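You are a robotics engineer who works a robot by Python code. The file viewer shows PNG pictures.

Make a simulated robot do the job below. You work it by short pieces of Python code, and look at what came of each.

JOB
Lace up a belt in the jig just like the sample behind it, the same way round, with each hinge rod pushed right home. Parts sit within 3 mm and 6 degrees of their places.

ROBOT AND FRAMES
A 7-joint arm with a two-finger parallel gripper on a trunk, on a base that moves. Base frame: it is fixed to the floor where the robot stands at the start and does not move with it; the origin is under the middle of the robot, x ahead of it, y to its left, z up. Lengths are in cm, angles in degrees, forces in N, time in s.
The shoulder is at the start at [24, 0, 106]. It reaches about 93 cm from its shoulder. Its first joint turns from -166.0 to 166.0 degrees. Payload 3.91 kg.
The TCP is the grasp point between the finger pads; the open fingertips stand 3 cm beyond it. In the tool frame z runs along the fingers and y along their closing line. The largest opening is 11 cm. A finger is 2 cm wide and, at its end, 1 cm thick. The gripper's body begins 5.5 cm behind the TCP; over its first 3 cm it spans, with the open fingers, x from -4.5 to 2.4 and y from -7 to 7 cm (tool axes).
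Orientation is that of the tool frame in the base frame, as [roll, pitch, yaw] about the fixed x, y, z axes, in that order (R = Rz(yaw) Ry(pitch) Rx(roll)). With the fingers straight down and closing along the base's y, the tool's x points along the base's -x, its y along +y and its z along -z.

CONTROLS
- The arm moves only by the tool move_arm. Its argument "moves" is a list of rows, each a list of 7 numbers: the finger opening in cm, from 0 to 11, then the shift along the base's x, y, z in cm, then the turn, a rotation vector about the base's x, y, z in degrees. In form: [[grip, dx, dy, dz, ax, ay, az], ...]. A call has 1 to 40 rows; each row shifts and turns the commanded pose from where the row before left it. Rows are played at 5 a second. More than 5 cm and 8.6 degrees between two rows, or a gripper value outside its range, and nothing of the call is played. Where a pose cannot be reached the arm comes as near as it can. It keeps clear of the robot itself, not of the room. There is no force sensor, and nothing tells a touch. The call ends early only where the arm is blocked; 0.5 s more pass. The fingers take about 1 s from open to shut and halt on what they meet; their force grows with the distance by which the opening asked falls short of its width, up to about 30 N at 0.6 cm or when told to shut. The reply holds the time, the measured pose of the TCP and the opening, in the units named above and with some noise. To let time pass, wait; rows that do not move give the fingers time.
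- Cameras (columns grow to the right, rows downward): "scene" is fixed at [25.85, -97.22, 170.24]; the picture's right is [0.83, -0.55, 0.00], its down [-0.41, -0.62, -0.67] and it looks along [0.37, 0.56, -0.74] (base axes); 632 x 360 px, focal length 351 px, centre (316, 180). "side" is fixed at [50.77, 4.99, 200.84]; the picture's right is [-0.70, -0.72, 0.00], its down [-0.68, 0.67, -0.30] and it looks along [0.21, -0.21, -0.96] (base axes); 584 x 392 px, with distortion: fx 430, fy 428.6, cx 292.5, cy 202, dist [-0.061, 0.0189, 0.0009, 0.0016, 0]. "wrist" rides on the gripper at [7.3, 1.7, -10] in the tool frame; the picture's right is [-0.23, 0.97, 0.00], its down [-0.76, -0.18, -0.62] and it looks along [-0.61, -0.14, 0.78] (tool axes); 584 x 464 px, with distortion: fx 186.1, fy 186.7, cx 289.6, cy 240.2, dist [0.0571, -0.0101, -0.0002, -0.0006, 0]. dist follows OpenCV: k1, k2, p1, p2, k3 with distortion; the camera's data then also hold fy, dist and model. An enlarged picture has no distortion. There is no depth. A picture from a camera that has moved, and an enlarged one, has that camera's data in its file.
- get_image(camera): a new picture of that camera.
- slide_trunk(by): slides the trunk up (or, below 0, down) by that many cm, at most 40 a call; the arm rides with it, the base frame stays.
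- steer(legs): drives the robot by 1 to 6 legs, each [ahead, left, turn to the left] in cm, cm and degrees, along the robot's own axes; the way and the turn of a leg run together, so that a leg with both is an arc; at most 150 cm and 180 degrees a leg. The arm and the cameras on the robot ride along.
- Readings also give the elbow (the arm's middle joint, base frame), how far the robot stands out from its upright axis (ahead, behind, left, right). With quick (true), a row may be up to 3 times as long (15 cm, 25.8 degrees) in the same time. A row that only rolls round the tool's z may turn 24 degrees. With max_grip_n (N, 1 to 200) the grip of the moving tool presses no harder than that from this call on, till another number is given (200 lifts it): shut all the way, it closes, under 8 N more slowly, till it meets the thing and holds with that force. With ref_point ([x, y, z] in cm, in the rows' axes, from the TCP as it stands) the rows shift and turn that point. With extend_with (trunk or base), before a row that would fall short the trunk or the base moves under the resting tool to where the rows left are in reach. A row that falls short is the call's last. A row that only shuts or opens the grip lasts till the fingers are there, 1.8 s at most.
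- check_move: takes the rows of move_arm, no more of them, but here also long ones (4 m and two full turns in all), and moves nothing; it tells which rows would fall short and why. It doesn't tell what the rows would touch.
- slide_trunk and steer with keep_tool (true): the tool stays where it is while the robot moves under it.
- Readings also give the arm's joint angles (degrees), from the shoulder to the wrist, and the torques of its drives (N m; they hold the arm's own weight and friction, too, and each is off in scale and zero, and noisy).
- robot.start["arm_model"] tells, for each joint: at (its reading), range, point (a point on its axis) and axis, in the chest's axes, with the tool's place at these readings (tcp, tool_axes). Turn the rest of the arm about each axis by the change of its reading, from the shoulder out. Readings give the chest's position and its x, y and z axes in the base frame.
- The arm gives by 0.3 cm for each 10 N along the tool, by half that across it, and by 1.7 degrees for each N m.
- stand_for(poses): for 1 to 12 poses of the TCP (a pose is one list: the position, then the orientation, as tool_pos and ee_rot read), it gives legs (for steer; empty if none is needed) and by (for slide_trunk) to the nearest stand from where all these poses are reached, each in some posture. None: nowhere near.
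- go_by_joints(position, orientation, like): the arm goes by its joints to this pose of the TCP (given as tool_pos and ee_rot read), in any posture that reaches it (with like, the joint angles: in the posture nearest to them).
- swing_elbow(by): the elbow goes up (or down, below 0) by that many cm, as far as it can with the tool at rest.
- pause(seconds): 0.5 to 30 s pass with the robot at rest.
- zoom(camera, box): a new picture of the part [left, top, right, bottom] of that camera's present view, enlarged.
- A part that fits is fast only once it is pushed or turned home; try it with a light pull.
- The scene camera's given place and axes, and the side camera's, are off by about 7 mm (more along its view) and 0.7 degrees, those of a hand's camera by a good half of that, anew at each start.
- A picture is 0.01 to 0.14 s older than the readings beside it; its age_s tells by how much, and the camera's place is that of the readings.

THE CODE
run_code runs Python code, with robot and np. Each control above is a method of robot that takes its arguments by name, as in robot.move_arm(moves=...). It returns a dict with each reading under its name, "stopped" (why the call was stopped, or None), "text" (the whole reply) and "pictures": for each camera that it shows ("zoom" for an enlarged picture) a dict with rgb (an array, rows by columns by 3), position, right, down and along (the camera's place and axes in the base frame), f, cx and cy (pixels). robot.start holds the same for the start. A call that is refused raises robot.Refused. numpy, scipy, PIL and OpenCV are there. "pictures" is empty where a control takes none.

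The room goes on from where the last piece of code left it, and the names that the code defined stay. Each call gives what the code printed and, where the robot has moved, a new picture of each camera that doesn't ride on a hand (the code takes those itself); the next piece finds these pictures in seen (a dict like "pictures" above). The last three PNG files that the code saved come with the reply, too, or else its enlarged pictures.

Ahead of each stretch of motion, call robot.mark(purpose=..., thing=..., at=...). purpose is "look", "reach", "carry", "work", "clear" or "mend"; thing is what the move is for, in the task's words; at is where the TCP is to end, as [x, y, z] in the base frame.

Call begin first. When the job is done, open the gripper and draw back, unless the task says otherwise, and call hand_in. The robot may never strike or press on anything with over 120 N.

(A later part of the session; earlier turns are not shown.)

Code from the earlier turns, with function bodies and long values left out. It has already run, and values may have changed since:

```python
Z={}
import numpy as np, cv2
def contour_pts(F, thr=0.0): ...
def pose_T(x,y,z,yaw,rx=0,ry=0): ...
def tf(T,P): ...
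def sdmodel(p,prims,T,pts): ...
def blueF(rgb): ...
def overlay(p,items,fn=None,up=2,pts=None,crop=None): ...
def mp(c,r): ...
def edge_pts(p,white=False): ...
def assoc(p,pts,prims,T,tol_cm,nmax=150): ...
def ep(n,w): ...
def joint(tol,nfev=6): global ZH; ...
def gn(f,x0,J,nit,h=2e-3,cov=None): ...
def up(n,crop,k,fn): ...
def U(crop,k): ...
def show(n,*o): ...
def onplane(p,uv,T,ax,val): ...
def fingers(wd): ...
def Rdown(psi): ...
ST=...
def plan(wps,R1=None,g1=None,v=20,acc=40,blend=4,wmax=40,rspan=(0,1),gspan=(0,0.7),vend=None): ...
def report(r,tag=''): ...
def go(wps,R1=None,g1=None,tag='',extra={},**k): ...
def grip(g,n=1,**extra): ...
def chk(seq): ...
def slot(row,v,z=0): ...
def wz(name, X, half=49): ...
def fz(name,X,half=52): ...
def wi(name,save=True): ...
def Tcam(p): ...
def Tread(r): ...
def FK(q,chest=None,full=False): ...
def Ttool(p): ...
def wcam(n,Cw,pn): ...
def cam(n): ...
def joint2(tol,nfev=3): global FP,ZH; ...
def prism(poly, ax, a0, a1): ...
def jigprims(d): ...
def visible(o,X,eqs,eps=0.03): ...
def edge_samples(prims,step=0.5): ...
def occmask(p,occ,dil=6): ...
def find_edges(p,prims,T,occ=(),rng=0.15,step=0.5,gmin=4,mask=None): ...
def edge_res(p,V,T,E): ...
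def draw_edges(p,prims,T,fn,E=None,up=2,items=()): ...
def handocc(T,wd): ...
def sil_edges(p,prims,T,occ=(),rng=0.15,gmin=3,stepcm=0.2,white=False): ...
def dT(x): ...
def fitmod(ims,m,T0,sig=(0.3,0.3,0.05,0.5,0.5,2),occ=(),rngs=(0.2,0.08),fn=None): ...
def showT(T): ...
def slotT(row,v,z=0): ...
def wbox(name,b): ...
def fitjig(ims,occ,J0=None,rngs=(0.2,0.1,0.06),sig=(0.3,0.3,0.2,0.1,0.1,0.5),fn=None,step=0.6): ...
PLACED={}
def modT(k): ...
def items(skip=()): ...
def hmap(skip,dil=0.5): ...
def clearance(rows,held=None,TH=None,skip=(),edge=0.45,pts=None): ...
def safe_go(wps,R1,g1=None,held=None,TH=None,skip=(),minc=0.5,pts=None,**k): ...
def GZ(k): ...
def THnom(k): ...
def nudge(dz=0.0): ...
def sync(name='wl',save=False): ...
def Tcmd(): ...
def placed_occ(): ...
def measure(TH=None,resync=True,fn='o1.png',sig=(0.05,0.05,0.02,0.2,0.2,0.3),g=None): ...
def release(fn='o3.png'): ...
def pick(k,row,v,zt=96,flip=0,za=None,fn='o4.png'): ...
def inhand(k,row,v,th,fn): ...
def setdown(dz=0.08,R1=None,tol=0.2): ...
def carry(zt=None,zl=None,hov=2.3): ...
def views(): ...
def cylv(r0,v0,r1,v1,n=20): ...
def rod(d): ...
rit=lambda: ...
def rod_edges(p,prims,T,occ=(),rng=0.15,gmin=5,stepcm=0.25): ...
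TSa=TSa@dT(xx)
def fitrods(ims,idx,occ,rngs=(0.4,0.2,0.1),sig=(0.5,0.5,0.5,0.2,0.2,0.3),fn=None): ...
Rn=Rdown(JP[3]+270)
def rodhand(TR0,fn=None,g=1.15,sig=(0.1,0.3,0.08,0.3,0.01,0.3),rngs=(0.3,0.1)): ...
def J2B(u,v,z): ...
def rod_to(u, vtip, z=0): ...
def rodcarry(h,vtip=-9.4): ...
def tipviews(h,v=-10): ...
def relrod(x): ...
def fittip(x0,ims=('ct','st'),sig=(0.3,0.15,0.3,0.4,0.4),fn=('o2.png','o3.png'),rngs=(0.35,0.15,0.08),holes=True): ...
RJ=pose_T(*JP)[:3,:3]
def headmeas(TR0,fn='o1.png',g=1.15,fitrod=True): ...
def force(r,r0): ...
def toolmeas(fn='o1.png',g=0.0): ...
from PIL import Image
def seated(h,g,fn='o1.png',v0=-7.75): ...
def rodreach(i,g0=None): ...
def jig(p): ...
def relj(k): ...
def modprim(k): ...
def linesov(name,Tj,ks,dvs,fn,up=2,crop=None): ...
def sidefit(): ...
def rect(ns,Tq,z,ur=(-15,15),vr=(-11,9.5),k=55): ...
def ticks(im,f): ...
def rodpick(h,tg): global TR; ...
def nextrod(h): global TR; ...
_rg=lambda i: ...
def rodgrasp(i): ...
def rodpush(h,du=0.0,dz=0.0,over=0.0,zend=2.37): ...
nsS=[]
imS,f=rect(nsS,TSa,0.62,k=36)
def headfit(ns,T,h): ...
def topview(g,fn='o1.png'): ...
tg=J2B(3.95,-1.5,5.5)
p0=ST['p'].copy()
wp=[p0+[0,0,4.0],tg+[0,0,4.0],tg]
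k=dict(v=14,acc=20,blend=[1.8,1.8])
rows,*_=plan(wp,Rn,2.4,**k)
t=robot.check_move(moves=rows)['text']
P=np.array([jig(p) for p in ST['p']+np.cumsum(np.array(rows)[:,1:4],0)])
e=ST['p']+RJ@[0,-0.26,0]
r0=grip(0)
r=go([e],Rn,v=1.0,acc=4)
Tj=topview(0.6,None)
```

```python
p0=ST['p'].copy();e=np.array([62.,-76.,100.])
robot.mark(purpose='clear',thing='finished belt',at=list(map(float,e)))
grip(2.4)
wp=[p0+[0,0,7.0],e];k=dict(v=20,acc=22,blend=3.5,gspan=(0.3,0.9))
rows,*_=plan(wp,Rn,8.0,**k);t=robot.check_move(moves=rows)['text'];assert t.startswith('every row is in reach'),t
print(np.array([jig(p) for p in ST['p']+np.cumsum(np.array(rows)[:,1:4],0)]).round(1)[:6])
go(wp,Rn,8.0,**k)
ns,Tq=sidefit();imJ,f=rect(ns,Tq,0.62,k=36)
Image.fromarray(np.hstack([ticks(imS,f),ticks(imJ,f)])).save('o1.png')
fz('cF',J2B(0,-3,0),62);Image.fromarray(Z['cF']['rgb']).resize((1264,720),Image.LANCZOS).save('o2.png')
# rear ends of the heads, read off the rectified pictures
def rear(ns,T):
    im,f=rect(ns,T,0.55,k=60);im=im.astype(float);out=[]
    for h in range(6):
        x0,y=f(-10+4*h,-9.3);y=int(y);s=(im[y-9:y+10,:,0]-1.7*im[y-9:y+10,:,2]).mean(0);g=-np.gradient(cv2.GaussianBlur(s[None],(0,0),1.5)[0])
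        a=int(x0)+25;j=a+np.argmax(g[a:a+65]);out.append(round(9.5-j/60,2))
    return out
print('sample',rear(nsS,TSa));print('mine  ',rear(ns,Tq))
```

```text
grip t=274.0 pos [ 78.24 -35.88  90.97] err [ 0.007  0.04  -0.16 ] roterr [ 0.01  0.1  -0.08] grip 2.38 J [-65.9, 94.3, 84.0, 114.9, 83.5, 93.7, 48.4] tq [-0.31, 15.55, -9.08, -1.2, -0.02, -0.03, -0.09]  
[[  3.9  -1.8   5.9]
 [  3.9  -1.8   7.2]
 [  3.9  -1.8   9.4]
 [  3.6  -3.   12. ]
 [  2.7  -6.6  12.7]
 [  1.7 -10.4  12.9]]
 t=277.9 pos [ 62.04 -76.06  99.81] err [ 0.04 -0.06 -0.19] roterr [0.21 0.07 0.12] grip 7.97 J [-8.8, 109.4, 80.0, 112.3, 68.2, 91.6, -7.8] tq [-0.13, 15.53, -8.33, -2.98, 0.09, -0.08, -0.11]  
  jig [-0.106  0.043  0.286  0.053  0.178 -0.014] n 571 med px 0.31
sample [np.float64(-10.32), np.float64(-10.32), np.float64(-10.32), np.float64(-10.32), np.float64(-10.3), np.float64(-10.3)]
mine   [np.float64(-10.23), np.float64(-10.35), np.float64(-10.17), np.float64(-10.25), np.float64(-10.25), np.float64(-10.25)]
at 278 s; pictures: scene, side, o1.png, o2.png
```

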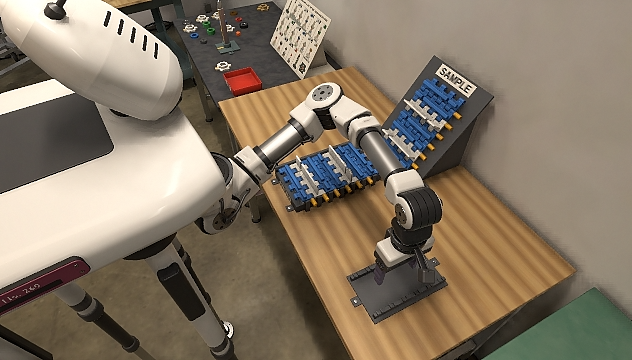

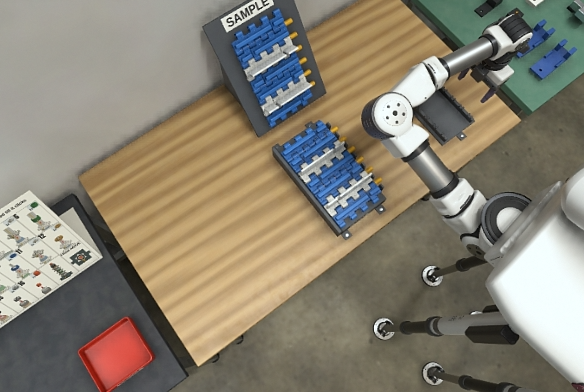

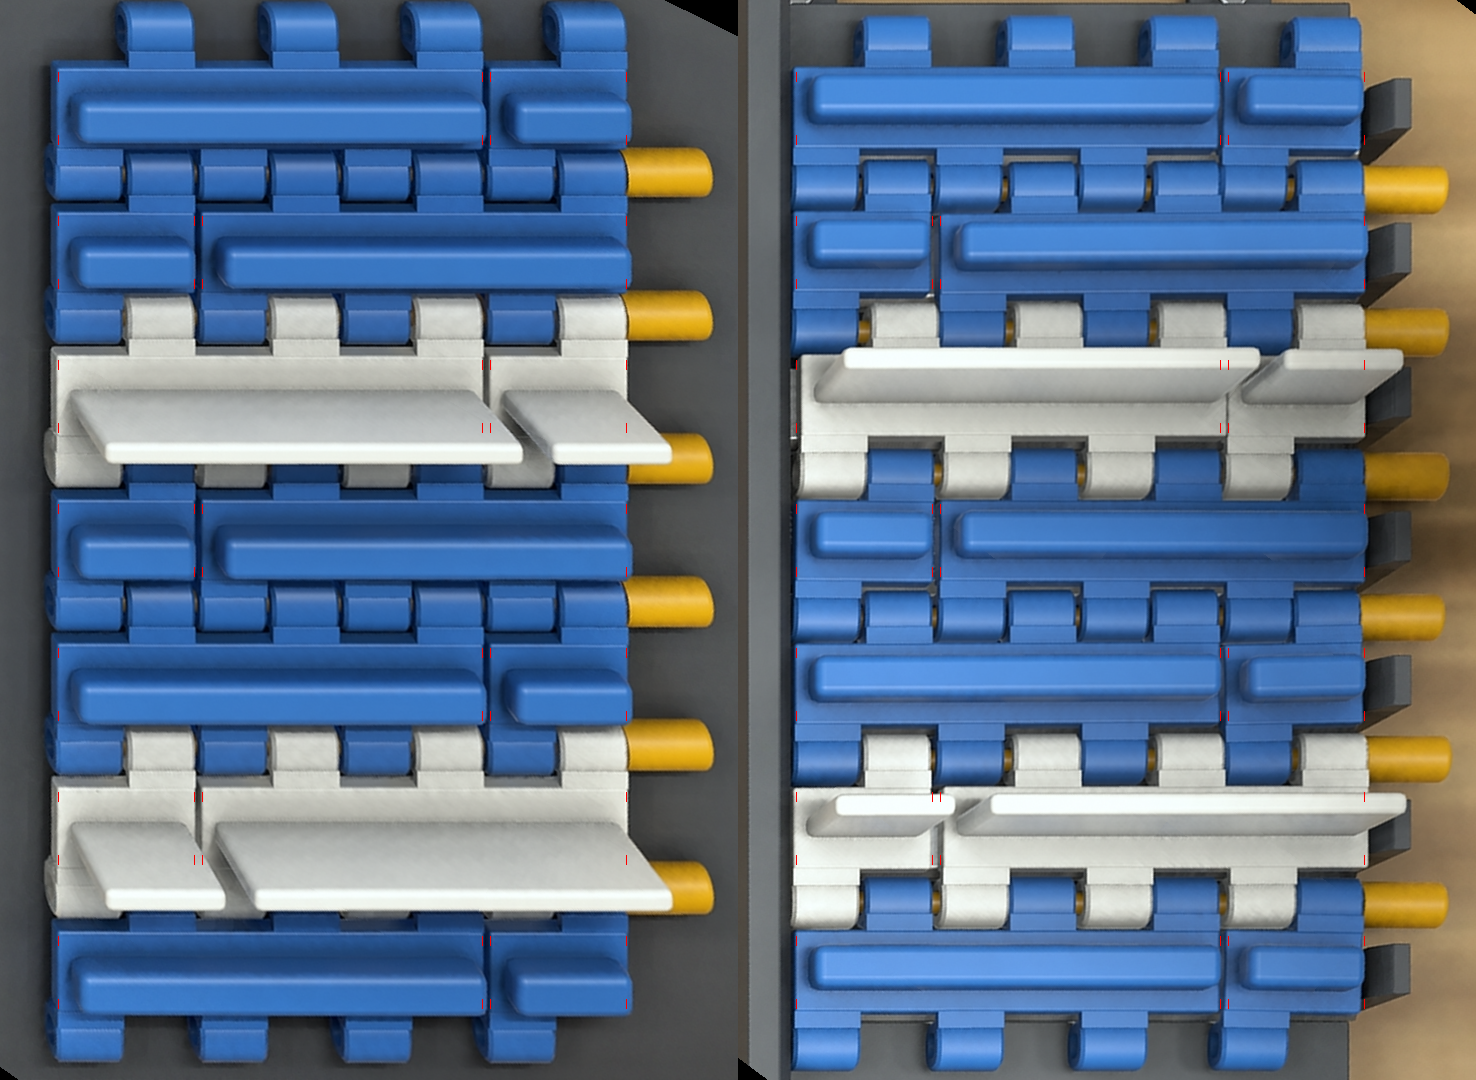

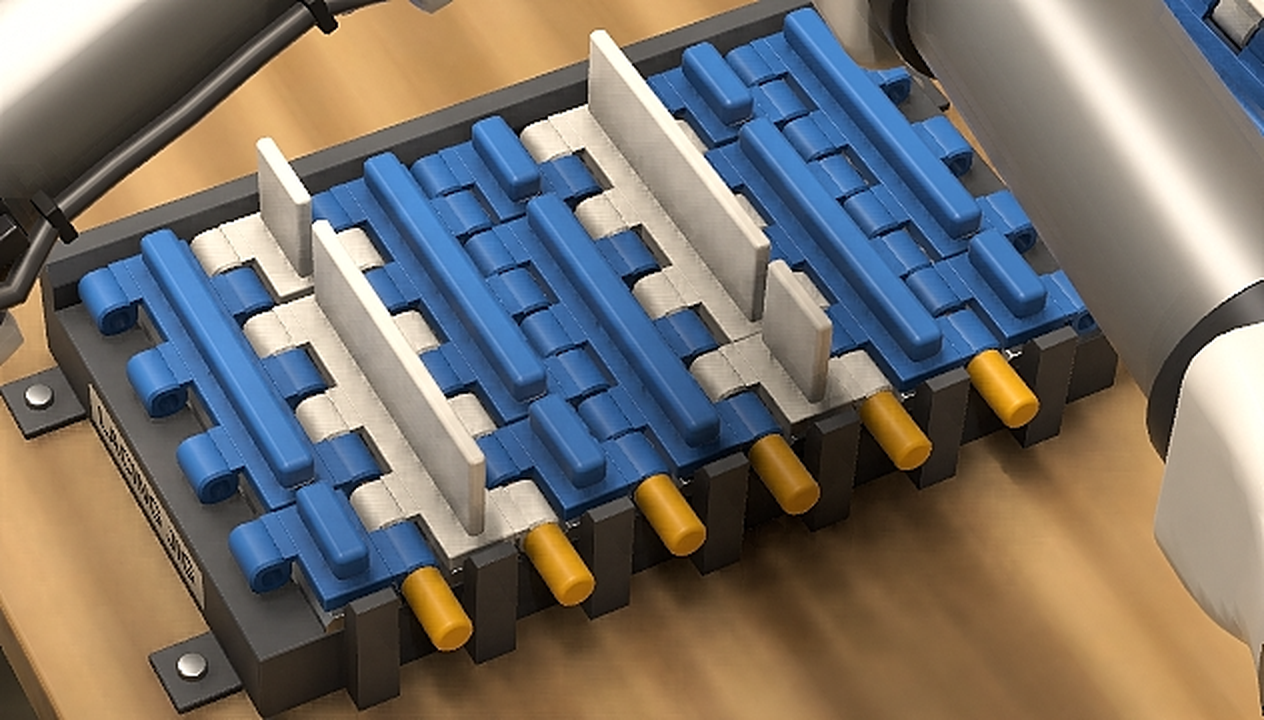

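Request:
hand_in()

```text
Handed in.
```

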